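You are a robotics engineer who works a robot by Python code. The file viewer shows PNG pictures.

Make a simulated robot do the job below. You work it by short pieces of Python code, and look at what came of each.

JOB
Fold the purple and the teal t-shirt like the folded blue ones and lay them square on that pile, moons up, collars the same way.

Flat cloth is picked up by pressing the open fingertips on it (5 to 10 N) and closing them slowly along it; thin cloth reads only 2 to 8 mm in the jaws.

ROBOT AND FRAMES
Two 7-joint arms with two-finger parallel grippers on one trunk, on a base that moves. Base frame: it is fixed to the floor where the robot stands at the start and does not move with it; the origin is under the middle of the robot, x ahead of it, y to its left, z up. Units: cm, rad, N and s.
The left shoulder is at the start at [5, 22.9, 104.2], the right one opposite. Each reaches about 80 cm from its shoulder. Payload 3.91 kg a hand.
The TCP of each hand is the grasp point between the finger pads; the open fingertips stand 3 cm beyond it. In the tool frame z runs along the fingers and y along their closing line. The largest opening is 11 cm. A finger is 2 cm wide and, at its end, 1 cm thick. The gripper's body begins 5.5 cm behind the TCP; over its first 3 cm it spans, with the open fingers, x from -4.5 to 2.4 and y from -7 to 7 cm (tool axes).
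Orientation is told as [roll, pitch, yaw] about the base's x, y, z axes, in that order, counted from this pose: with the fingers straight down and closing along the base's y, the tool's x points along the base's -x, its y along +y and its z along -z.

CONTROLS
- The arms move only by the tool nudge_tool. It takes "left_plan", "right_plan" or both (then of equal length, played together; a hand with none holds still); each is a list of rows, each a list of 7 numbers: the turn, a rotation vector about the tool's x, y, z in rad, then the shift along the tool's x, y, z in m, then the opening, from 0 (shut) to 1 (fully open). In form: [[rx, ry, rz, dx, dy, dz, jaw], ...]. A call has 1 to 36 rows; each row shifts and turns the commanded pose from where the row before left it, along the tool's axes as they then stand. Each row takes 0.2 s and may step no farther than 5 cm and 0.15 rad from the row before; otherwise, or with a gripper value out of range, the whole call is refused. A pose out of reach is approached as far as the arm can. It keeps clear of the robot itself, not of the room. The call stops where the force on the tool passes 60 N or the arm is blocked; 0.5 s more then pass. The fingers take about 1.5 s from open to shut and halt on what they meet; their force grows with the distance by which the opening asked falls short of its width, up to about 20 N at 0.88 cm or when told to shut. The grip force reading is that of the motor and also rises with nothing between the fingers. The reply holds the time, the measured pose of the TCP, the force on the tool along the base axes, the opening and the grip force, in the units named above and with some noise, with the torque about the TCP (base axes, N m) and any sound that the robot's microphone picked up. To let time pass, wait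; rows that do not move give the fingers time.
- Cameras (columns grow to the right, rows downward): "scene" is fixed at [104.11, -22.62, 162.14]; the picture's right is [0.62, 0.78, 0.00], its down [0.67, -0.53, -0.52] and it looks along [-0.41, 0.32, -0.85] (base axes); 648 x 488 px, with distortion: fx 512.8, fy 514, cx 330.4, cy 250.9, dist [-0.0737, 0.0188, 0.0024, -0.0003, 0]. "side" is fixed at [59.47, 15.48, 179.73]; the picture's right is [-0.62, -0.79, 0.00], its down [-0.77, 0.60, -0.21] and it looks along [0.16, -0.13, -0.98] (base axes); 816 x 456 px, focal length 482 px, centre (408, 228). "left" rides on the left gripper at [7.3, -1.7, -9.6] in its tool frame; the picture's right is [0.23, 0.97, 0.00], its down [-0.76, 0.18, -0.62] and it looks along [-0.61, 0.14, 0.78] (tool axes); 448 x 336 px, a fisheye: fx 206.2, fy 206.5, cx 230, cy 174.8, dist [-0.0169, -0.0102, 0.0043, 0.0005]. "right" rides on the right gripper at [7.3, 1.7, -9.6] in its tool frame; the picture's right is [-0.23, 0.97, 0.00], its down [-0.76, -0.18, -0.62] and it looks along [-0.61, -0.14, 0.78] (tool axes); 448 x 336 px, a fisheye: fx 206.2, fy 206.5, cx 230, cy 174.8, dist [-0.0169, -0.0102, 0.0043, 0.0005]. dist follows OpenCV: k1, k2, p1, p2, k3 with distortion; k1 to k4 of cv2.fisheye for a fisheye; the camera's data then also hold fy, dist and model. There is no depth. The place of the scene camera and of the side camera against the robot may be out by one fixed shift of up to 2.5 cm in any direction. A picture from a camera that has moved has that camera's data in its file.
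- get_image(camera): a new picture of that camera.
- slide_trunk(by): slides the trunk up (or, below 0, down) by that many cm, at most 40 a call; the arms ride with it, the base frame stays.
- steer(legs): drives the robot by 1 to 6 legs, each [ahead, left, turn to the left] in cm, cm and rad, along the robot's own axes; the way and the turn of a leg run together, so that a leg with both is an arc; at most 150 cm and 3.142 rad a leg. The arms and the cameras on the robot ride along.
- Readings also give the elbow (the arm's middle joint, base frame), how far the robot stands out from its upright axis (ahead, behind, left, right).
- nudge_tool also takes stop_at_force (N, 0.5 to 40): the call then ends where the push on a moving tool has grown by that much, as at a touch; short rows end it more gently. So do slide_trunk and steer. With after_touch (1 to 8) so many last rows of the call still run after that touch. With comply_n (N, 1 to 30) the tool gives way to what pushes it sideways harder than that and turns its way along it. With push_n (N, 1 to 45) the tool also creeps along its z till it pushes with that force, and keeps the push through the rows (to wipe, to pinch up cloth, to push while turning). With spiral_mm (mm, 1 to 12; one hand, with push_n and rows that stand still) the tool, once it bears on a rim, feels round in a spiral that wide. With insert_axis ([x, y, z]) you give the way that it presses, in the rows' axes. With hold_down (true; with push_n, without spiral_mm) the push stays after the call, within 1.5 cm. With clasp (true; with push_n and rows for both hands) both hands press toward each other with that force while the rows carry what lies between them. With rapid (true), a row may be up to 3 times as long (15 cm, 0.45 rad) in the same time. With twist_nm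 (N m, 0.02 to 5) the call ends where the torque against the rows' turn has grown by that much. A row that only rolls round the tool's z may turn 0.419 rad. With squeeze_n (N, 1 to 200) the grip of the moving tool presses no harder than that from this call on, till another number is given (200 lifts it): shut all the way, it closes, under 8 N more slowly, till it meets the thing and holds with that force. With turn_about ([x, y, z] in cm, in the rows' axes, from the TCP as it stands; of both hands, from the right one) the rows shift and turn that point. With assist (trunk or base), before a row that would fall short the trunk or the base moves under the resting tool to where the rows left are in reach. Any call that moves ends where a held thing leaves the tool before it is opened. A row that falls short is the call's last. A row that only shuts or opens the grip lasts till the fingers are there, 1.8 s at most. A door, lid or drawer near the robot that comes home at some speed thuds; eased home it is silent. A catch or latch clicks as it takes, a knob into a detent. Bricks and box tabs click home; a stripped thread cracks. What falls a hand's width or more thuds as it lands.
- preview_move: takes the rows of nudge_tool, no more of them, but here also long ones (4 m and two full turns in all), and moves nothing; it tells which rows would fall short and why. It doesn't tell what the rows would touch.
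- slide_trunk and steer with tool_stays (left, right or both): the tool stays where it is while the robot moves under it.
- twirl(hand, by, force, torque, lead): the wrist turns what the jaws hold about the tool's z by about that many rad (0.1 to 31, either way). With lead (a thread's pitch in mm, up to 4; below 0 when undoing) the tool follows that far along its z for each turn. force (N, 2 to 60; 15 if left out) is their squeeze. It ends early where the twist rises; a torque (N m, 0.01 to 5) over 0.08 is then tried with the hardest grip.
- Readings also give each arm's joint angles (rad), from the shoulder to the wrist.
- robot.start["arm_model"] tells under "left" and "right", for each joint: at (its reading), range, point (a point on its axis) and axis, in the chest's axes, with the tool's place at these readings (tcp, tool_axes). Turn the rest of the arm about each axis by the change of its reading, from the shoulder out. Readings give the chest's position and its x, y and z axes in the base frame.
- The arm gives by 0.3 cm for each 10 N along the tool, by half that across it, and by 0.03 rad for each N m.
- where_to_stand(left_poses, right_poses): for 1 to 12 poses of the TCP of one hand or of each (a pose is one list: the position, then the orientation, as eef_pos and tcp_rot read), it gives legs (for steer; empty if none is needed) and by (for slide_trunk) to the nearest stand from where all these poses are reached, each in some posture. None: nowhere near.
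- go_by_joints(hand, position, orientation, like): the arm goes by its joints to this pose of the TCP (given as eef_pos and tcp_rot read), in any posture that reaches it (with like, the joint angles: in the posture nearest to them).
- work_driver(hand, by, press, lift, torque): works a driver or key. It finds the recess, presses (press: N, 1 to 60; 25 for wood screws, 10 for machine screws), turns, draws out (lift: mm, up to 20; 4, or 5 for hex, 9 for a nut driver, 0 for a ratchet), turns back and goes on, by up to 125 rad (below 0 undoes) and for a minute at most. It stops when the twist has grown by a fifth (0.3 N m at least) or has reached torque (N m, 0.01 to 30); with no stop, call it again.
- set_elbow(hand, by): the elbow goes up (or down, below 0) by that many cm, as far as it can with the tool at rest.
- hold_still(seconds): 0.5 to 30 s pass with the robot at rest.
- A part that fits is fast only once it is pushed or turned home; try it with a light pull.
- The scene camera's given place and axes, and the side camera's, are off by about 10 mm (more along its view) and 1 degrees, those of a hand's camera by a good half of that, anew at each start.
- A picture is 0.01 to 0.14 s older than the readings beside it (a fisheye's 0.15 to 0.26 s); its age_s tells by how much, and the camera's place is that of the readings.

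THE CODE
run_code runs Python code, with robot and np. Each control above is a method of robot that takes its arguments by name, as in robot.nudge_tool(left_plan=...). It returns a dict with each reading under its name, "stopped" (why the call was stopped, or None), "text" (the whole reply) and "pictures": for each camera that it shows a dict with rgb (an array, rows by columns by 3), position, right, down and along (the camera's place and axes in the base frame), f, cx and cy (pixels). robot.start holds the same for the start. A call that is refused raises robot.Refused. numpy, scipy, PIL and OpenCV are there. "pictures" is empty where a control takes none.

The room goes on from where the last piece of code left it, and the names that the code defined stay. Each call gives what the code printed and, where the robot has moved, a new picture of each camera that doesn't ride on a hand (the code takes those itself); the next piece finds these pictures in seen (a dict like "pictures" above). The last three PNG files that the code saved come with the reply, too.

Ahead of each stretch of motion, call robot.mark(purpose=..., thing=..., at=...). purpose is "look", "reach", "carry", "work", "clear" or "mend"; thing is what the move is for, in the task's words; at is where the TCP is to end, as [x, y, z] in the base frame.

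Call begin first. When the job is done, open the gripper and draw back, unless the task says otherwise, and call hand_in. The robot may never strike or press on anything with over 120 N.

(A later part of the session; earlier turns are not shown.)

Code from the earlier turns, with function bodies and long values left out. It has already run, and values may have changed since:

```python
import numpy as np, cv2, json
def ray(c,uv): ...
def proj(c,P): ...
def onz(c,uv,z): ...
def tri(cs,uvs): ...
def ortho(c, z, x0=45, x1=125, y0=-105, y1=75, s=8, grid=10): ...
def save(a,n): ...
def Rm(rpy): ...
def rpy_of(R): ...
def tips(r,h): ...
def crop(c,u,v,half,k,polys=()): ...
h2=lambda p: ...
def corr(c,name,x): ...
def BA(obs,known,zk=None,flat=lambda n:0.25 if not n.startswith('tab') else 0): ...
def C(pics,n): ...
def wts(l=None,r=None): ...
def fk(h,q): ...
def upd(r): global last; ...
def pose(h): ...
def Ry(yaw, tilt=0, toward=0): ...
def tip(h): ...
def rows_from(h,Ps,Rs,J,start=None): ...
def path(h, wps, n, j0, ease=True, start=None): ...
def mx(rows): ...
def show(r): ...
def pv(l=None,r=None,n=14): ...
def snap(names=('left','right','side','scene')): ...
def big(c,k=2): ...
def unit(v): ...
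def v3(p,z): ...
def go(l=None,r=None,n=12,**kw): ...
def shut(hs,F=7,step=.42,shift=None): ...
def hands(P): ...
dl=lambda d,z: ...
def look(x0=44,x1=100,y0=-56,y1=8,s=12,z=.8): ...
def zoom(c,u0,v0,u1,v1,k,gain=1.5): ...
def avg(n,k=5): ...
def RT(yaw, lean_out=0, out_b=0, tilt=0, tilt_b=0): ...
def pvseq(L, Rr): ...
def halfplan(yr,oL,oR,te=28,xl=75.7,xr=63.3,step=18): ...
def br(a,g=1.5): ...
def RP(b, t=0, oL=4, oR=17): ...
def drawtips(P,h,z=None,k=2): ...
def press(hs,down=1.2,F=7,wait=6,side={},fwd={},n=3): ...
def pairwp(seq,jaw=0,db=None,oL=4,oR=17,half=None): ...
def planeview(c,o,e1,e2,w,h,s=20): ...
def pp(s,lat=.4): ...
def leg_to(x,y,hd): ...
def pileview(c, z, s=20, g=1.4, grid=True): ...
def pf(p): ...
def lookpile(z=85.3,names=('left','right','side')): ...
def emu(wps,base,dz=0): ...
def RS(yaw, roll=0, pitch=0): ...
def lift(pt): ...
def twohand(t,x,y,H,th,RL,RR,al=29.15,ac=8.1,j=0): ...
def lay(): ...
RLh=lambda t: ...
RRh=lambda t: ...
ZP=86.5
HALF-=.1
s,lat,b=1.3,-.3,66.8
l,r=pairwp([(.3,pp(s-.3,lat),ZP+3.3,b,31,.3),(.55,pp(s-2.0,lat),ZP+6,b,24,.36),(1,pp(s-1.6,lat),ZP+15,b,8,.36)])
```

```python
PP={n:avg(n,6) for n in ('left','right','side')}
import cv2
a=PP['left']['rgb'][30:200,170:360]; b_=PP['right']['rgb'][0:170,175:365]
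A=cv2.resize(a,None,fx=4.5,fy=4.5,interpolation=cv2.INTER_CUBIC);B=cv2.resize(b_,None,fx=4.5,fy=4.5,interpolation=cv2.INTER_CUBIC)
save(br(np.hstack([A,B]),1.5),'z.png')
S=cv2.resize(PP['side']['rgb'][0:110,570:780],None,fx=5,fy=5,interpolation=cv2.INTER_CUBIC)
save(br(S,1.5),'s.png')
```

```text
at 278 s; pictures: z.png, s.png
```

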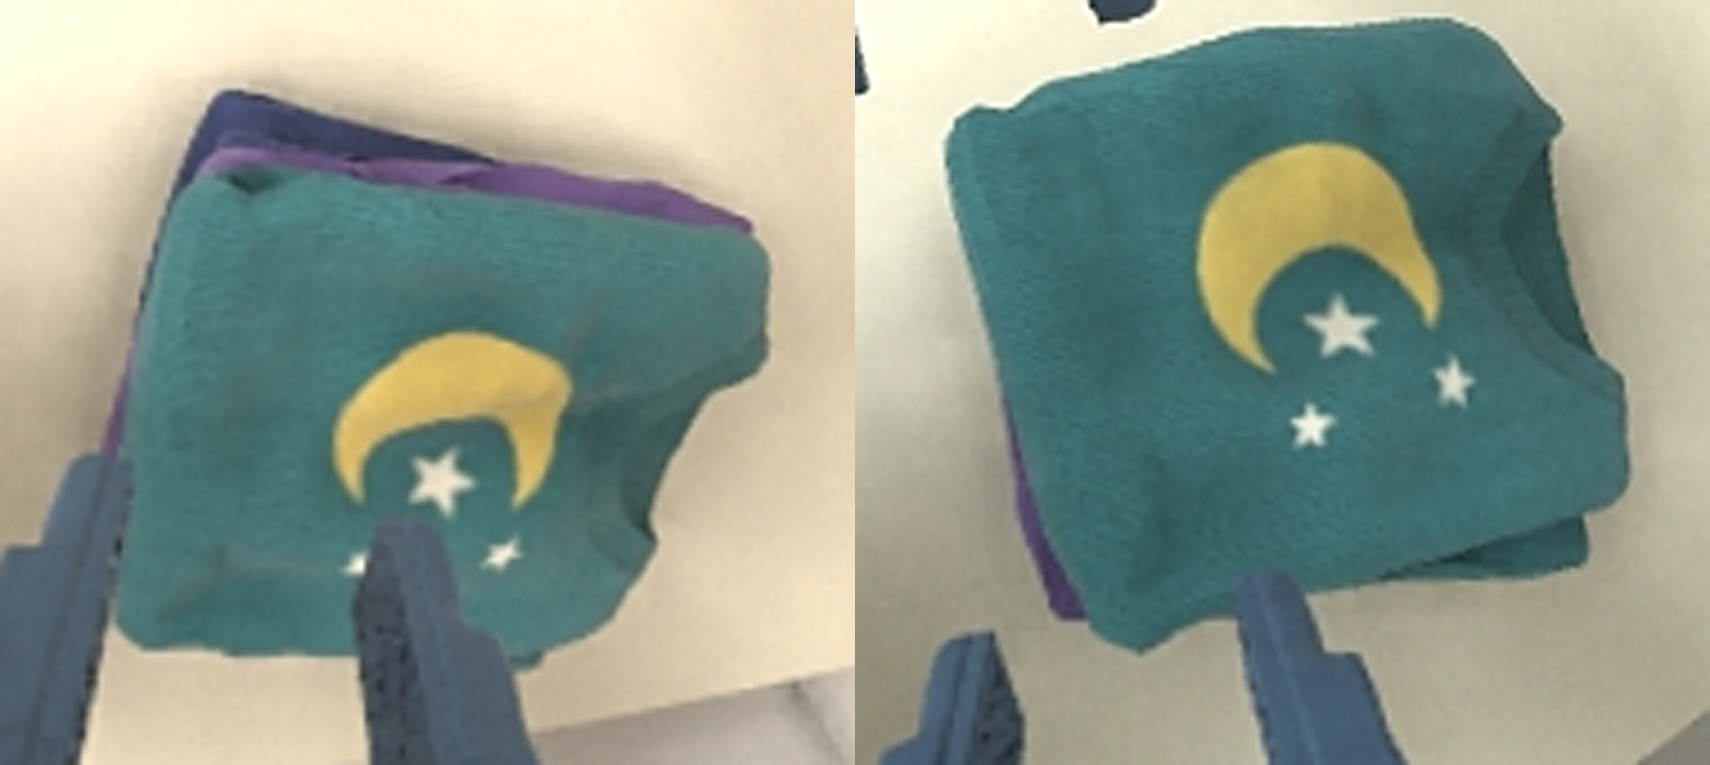

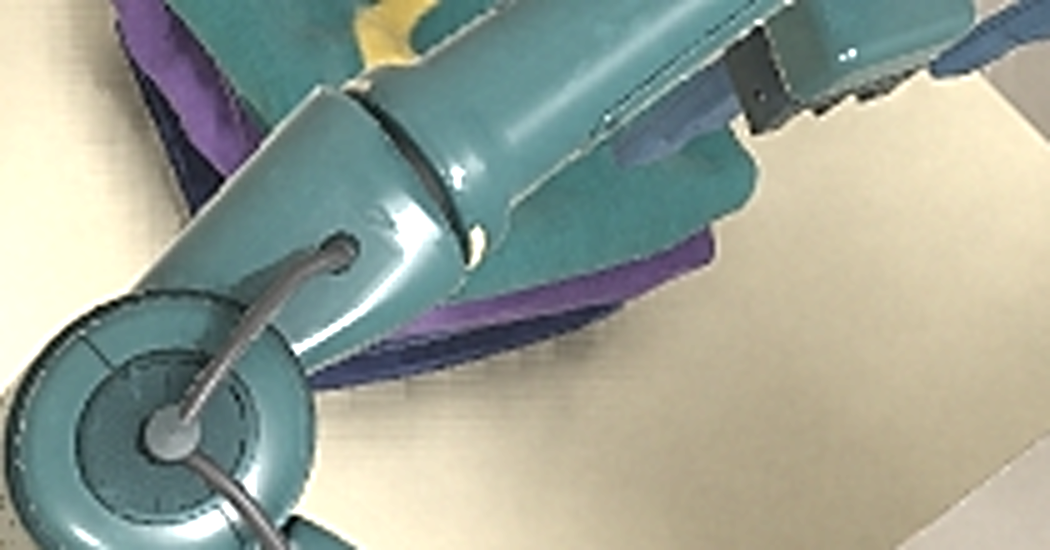

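```python
cl,cr=C(PP,'left'),C(PP,'right')
def L_(u,v): return ((u+.5)/4.5-.5+170,(v+.5)/4.5-.5+30)
def R_(u,v): return ((u-855+.5)/4.5-.5+175,(v+.5)/4.5-.5)
pts={'bigstar':((441,482),(1341,328)),'farstar':((502,553),(1453,382)),'horn near':((362,505),(1273,373)),'horn far':((517,508),(1433,328)),
'collarL':((765,355),(1560,125)),'collarR':((655,545),(1620,378)),'nearL':((185,190),(952,130)),'nearR':((122,632),(1098,632)),'farL':((760,245),(1470,25)),'farR':((610,620),(1625,495)),'hemR':((540,662),(1586,565))}
for k,(a,b_) in pts.items():
    Pq,e=tri([cl,cr],[L_(*a),R_(*b_)]);print(k,pf(Pq),e)
print(pf(np.array(cl['position'])),pf(np.array(cr['position'])))
save(np.hstack([pileview(cl,80.3,18),pileview(cl,86.5,18),pileview(cr,86.5,18)]),'o.png')
```

```text
bigstar [ 8.6 -0.5 89.7] [0.03, 0.03]
farstar [11.6 -2.7 90.1] [0.03, 0.03]
horn near [ 6.1 -1.5 90.1] [0.06, 0.06]
horn far [11.5 -0.9 89.9] [0.02, 0.02]
collarL [19.4  6.2 88.3] [0.01, 0.01]
collarR [20.1 -3.3 87.1] [0.06, 0.06]
nearL [-0.9  7.6 90.8] [0.02, 0.02]
nearR [-0.6 -7.7 90.1] [0.05, 0.05]
farL [16.7 10.  89. ] [0.01, 0.01]
farR [19.9 -7.6 86.8] [0.17, 0.17]
hemR [17.2 -9.8 87.6] [0.1, 0.1]
[ -2.8  13.7 113.1] [ -1.1  -2.5 116.4]
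at 278 s; pictures: o.png
```

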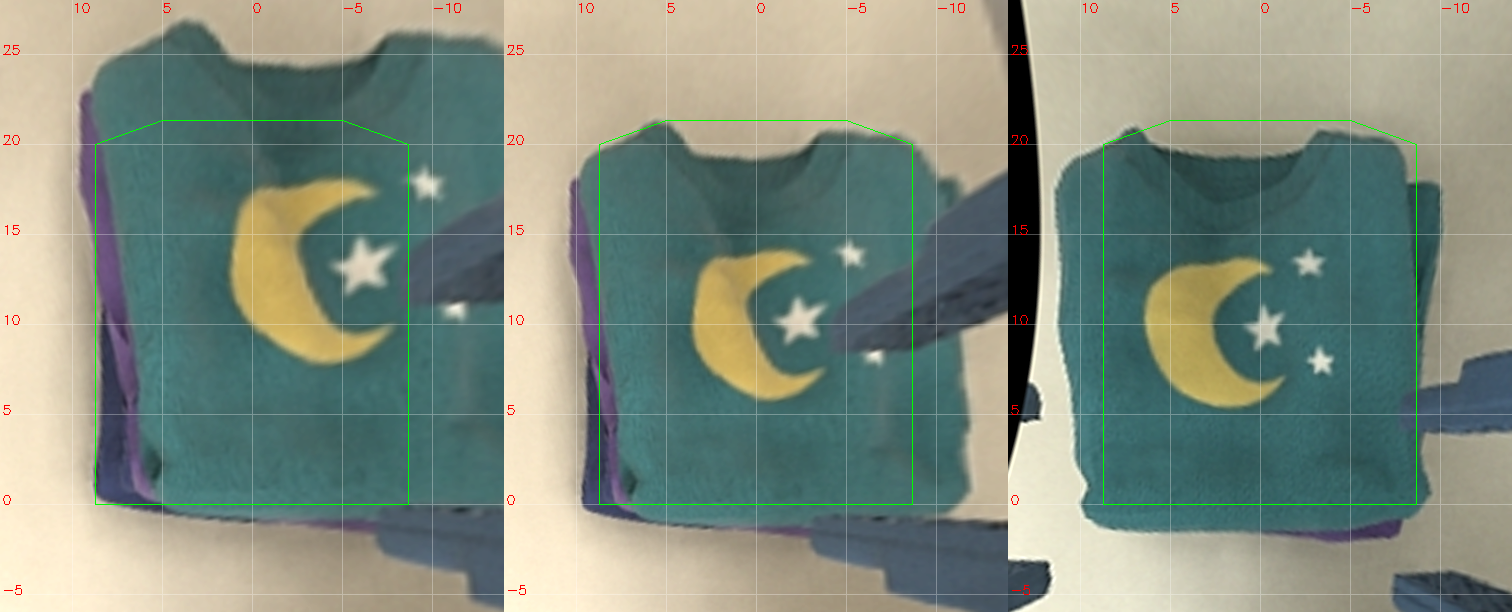

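```python
robot.mark(purpose="clear",thing="pile of t-shirts",at=[45.0,-59.0,108.0])
l,r=pairwp([(1,pp(-3,1.0),ZP+19,68,4,1.0)],half=HALF+2)
go(l,r,n=7)
res=robot.steer(legs=[[-18,2,0]])
print(res['text'][:1500])
try: upd(res)
except Exception as e: print(e)
PF_={n:avg(n,4) for n in ('left','right','side')}
save(br(np.hstack([big(PF_['left']),big(PF_['right'])]),1.3),'hands.png')
save(br(cv2.resize(PF_['side']['rgb'][0:110,570:780],None,fx=5,fy=5,interpolation=cv2.INTER_CUBIC),1.5),'s.png')
```

```text
left tip [ 67.1  -55.58 105.48] rpy [   4.3   -3.7 -110.4] F [0.2, -0.5, -0.5] open 10.97 grip 0.0 q [1.932, 0.408, -1.353, 1.721, -1.225, 1.778, 2.817] elb [65.38, -25.12, 118.0]
right tip [ 61.43 -69.66 105.45] rpy [   4.2   16.8 -108.6] F [-0.1, -0.3, 0.2] open 11.0 grip 0.1 q [1.937, 0.803, -1.33, 2.009, -1.138, 1.599, -0.129] elb [43.91, -99.6, 115.91]
t 279.8 stopped None base [27.17, -51.17, -0.205] chest [27.07, -51.31, 107.28]
time_s: 281.6
left_eef_pos: [50.1, -49.8, 108.54]
left_tcp_rot: [0.072, -0.065, -1.922]
left_wrist_force: [0.2, -0.4, -0.1]
left_moment: [0.07, 0.02, 0.01]
left_opening: 10.97
left_grasp_force: 0.0
left_joint angles: [1.932, 0.407, -1.353, 1.714, -1.223, 1.78, 2.82]
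left_elbow: [48.61, -19.6, 118.01]
right_eef_pos: [44.07, -64.83, 108.33]
right_tcp_rot: [0.073, 0.293, -1.895]
right_wrist_force: [0.0, -0.3, 0.2]
right_moment: [0.02, 0.02, 0.01]
right_opening: 11.0
right_grasp_force: 0.0
right_joint angles: [1.937, 0.801, -1.332, 2.009, -1.138, 1.597, -0.129]
right_elbow: [26.99, -93.99, 116.0]
trunk travel left (down, up): [-29.3, 21.0]
robot x, y, heading: [10.39, -45.39, -0.206]
stands out: [47.0, 30.0, 40.0, 51.0]
chest position: [10.2, -45.73, 107.3]
chest axes: [[0.979, -0.2037, 0.0004], [0.2037, 0.979, 0.0], [-0.0004, 0.0001, 1.0]]
at 282 s; pictures: scene, side, hands.png, s.png
```

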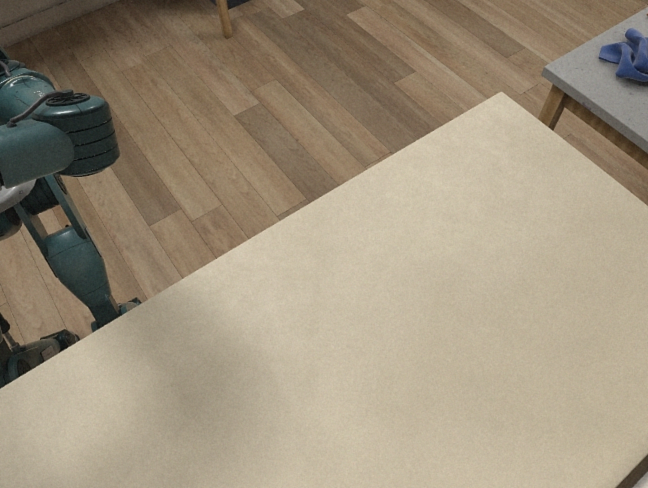

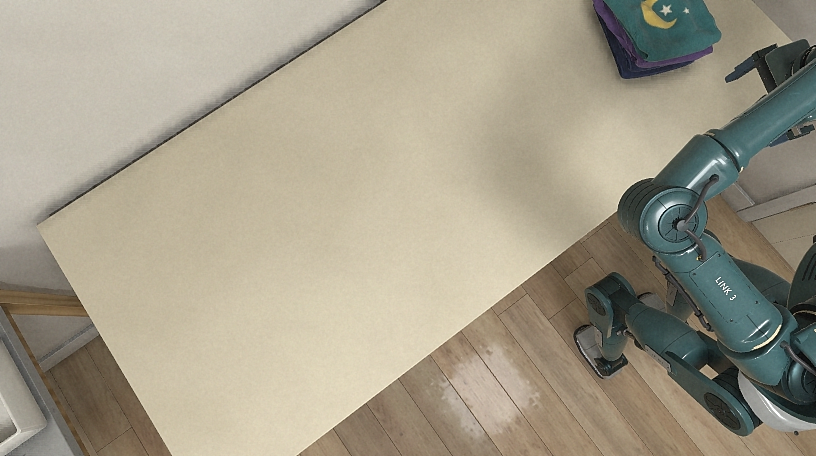

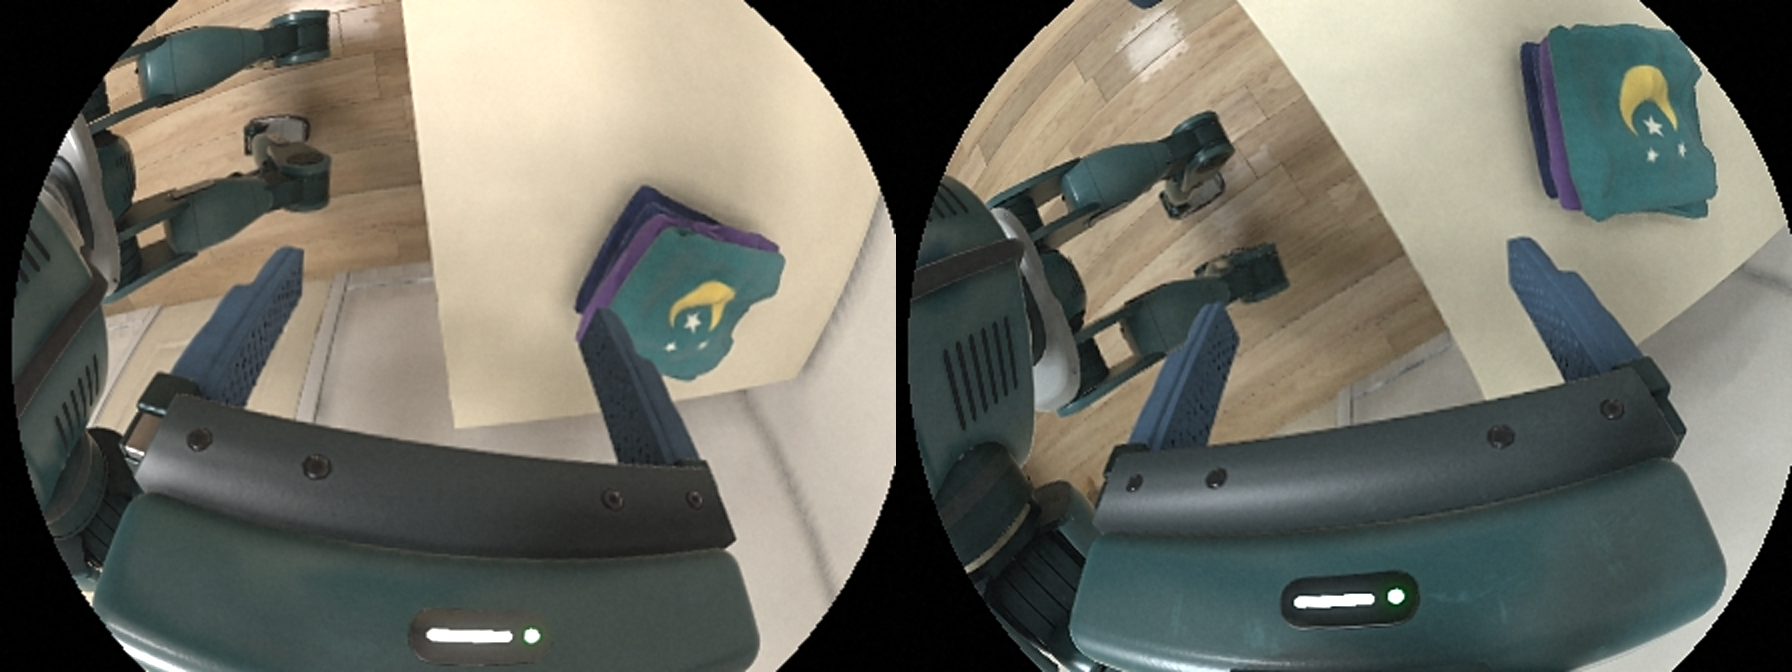

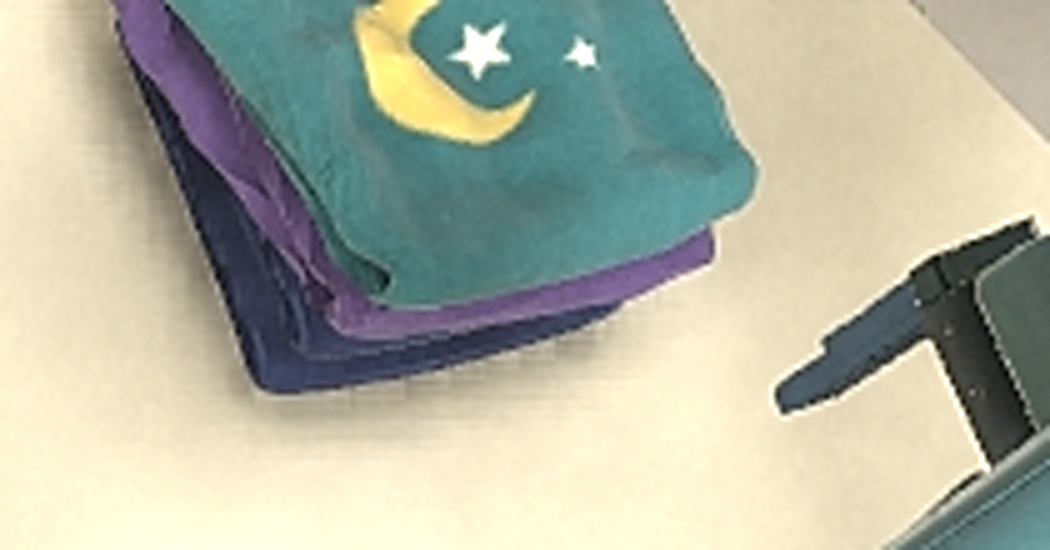

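Request:
hand_in()

```text
Handed in.
```

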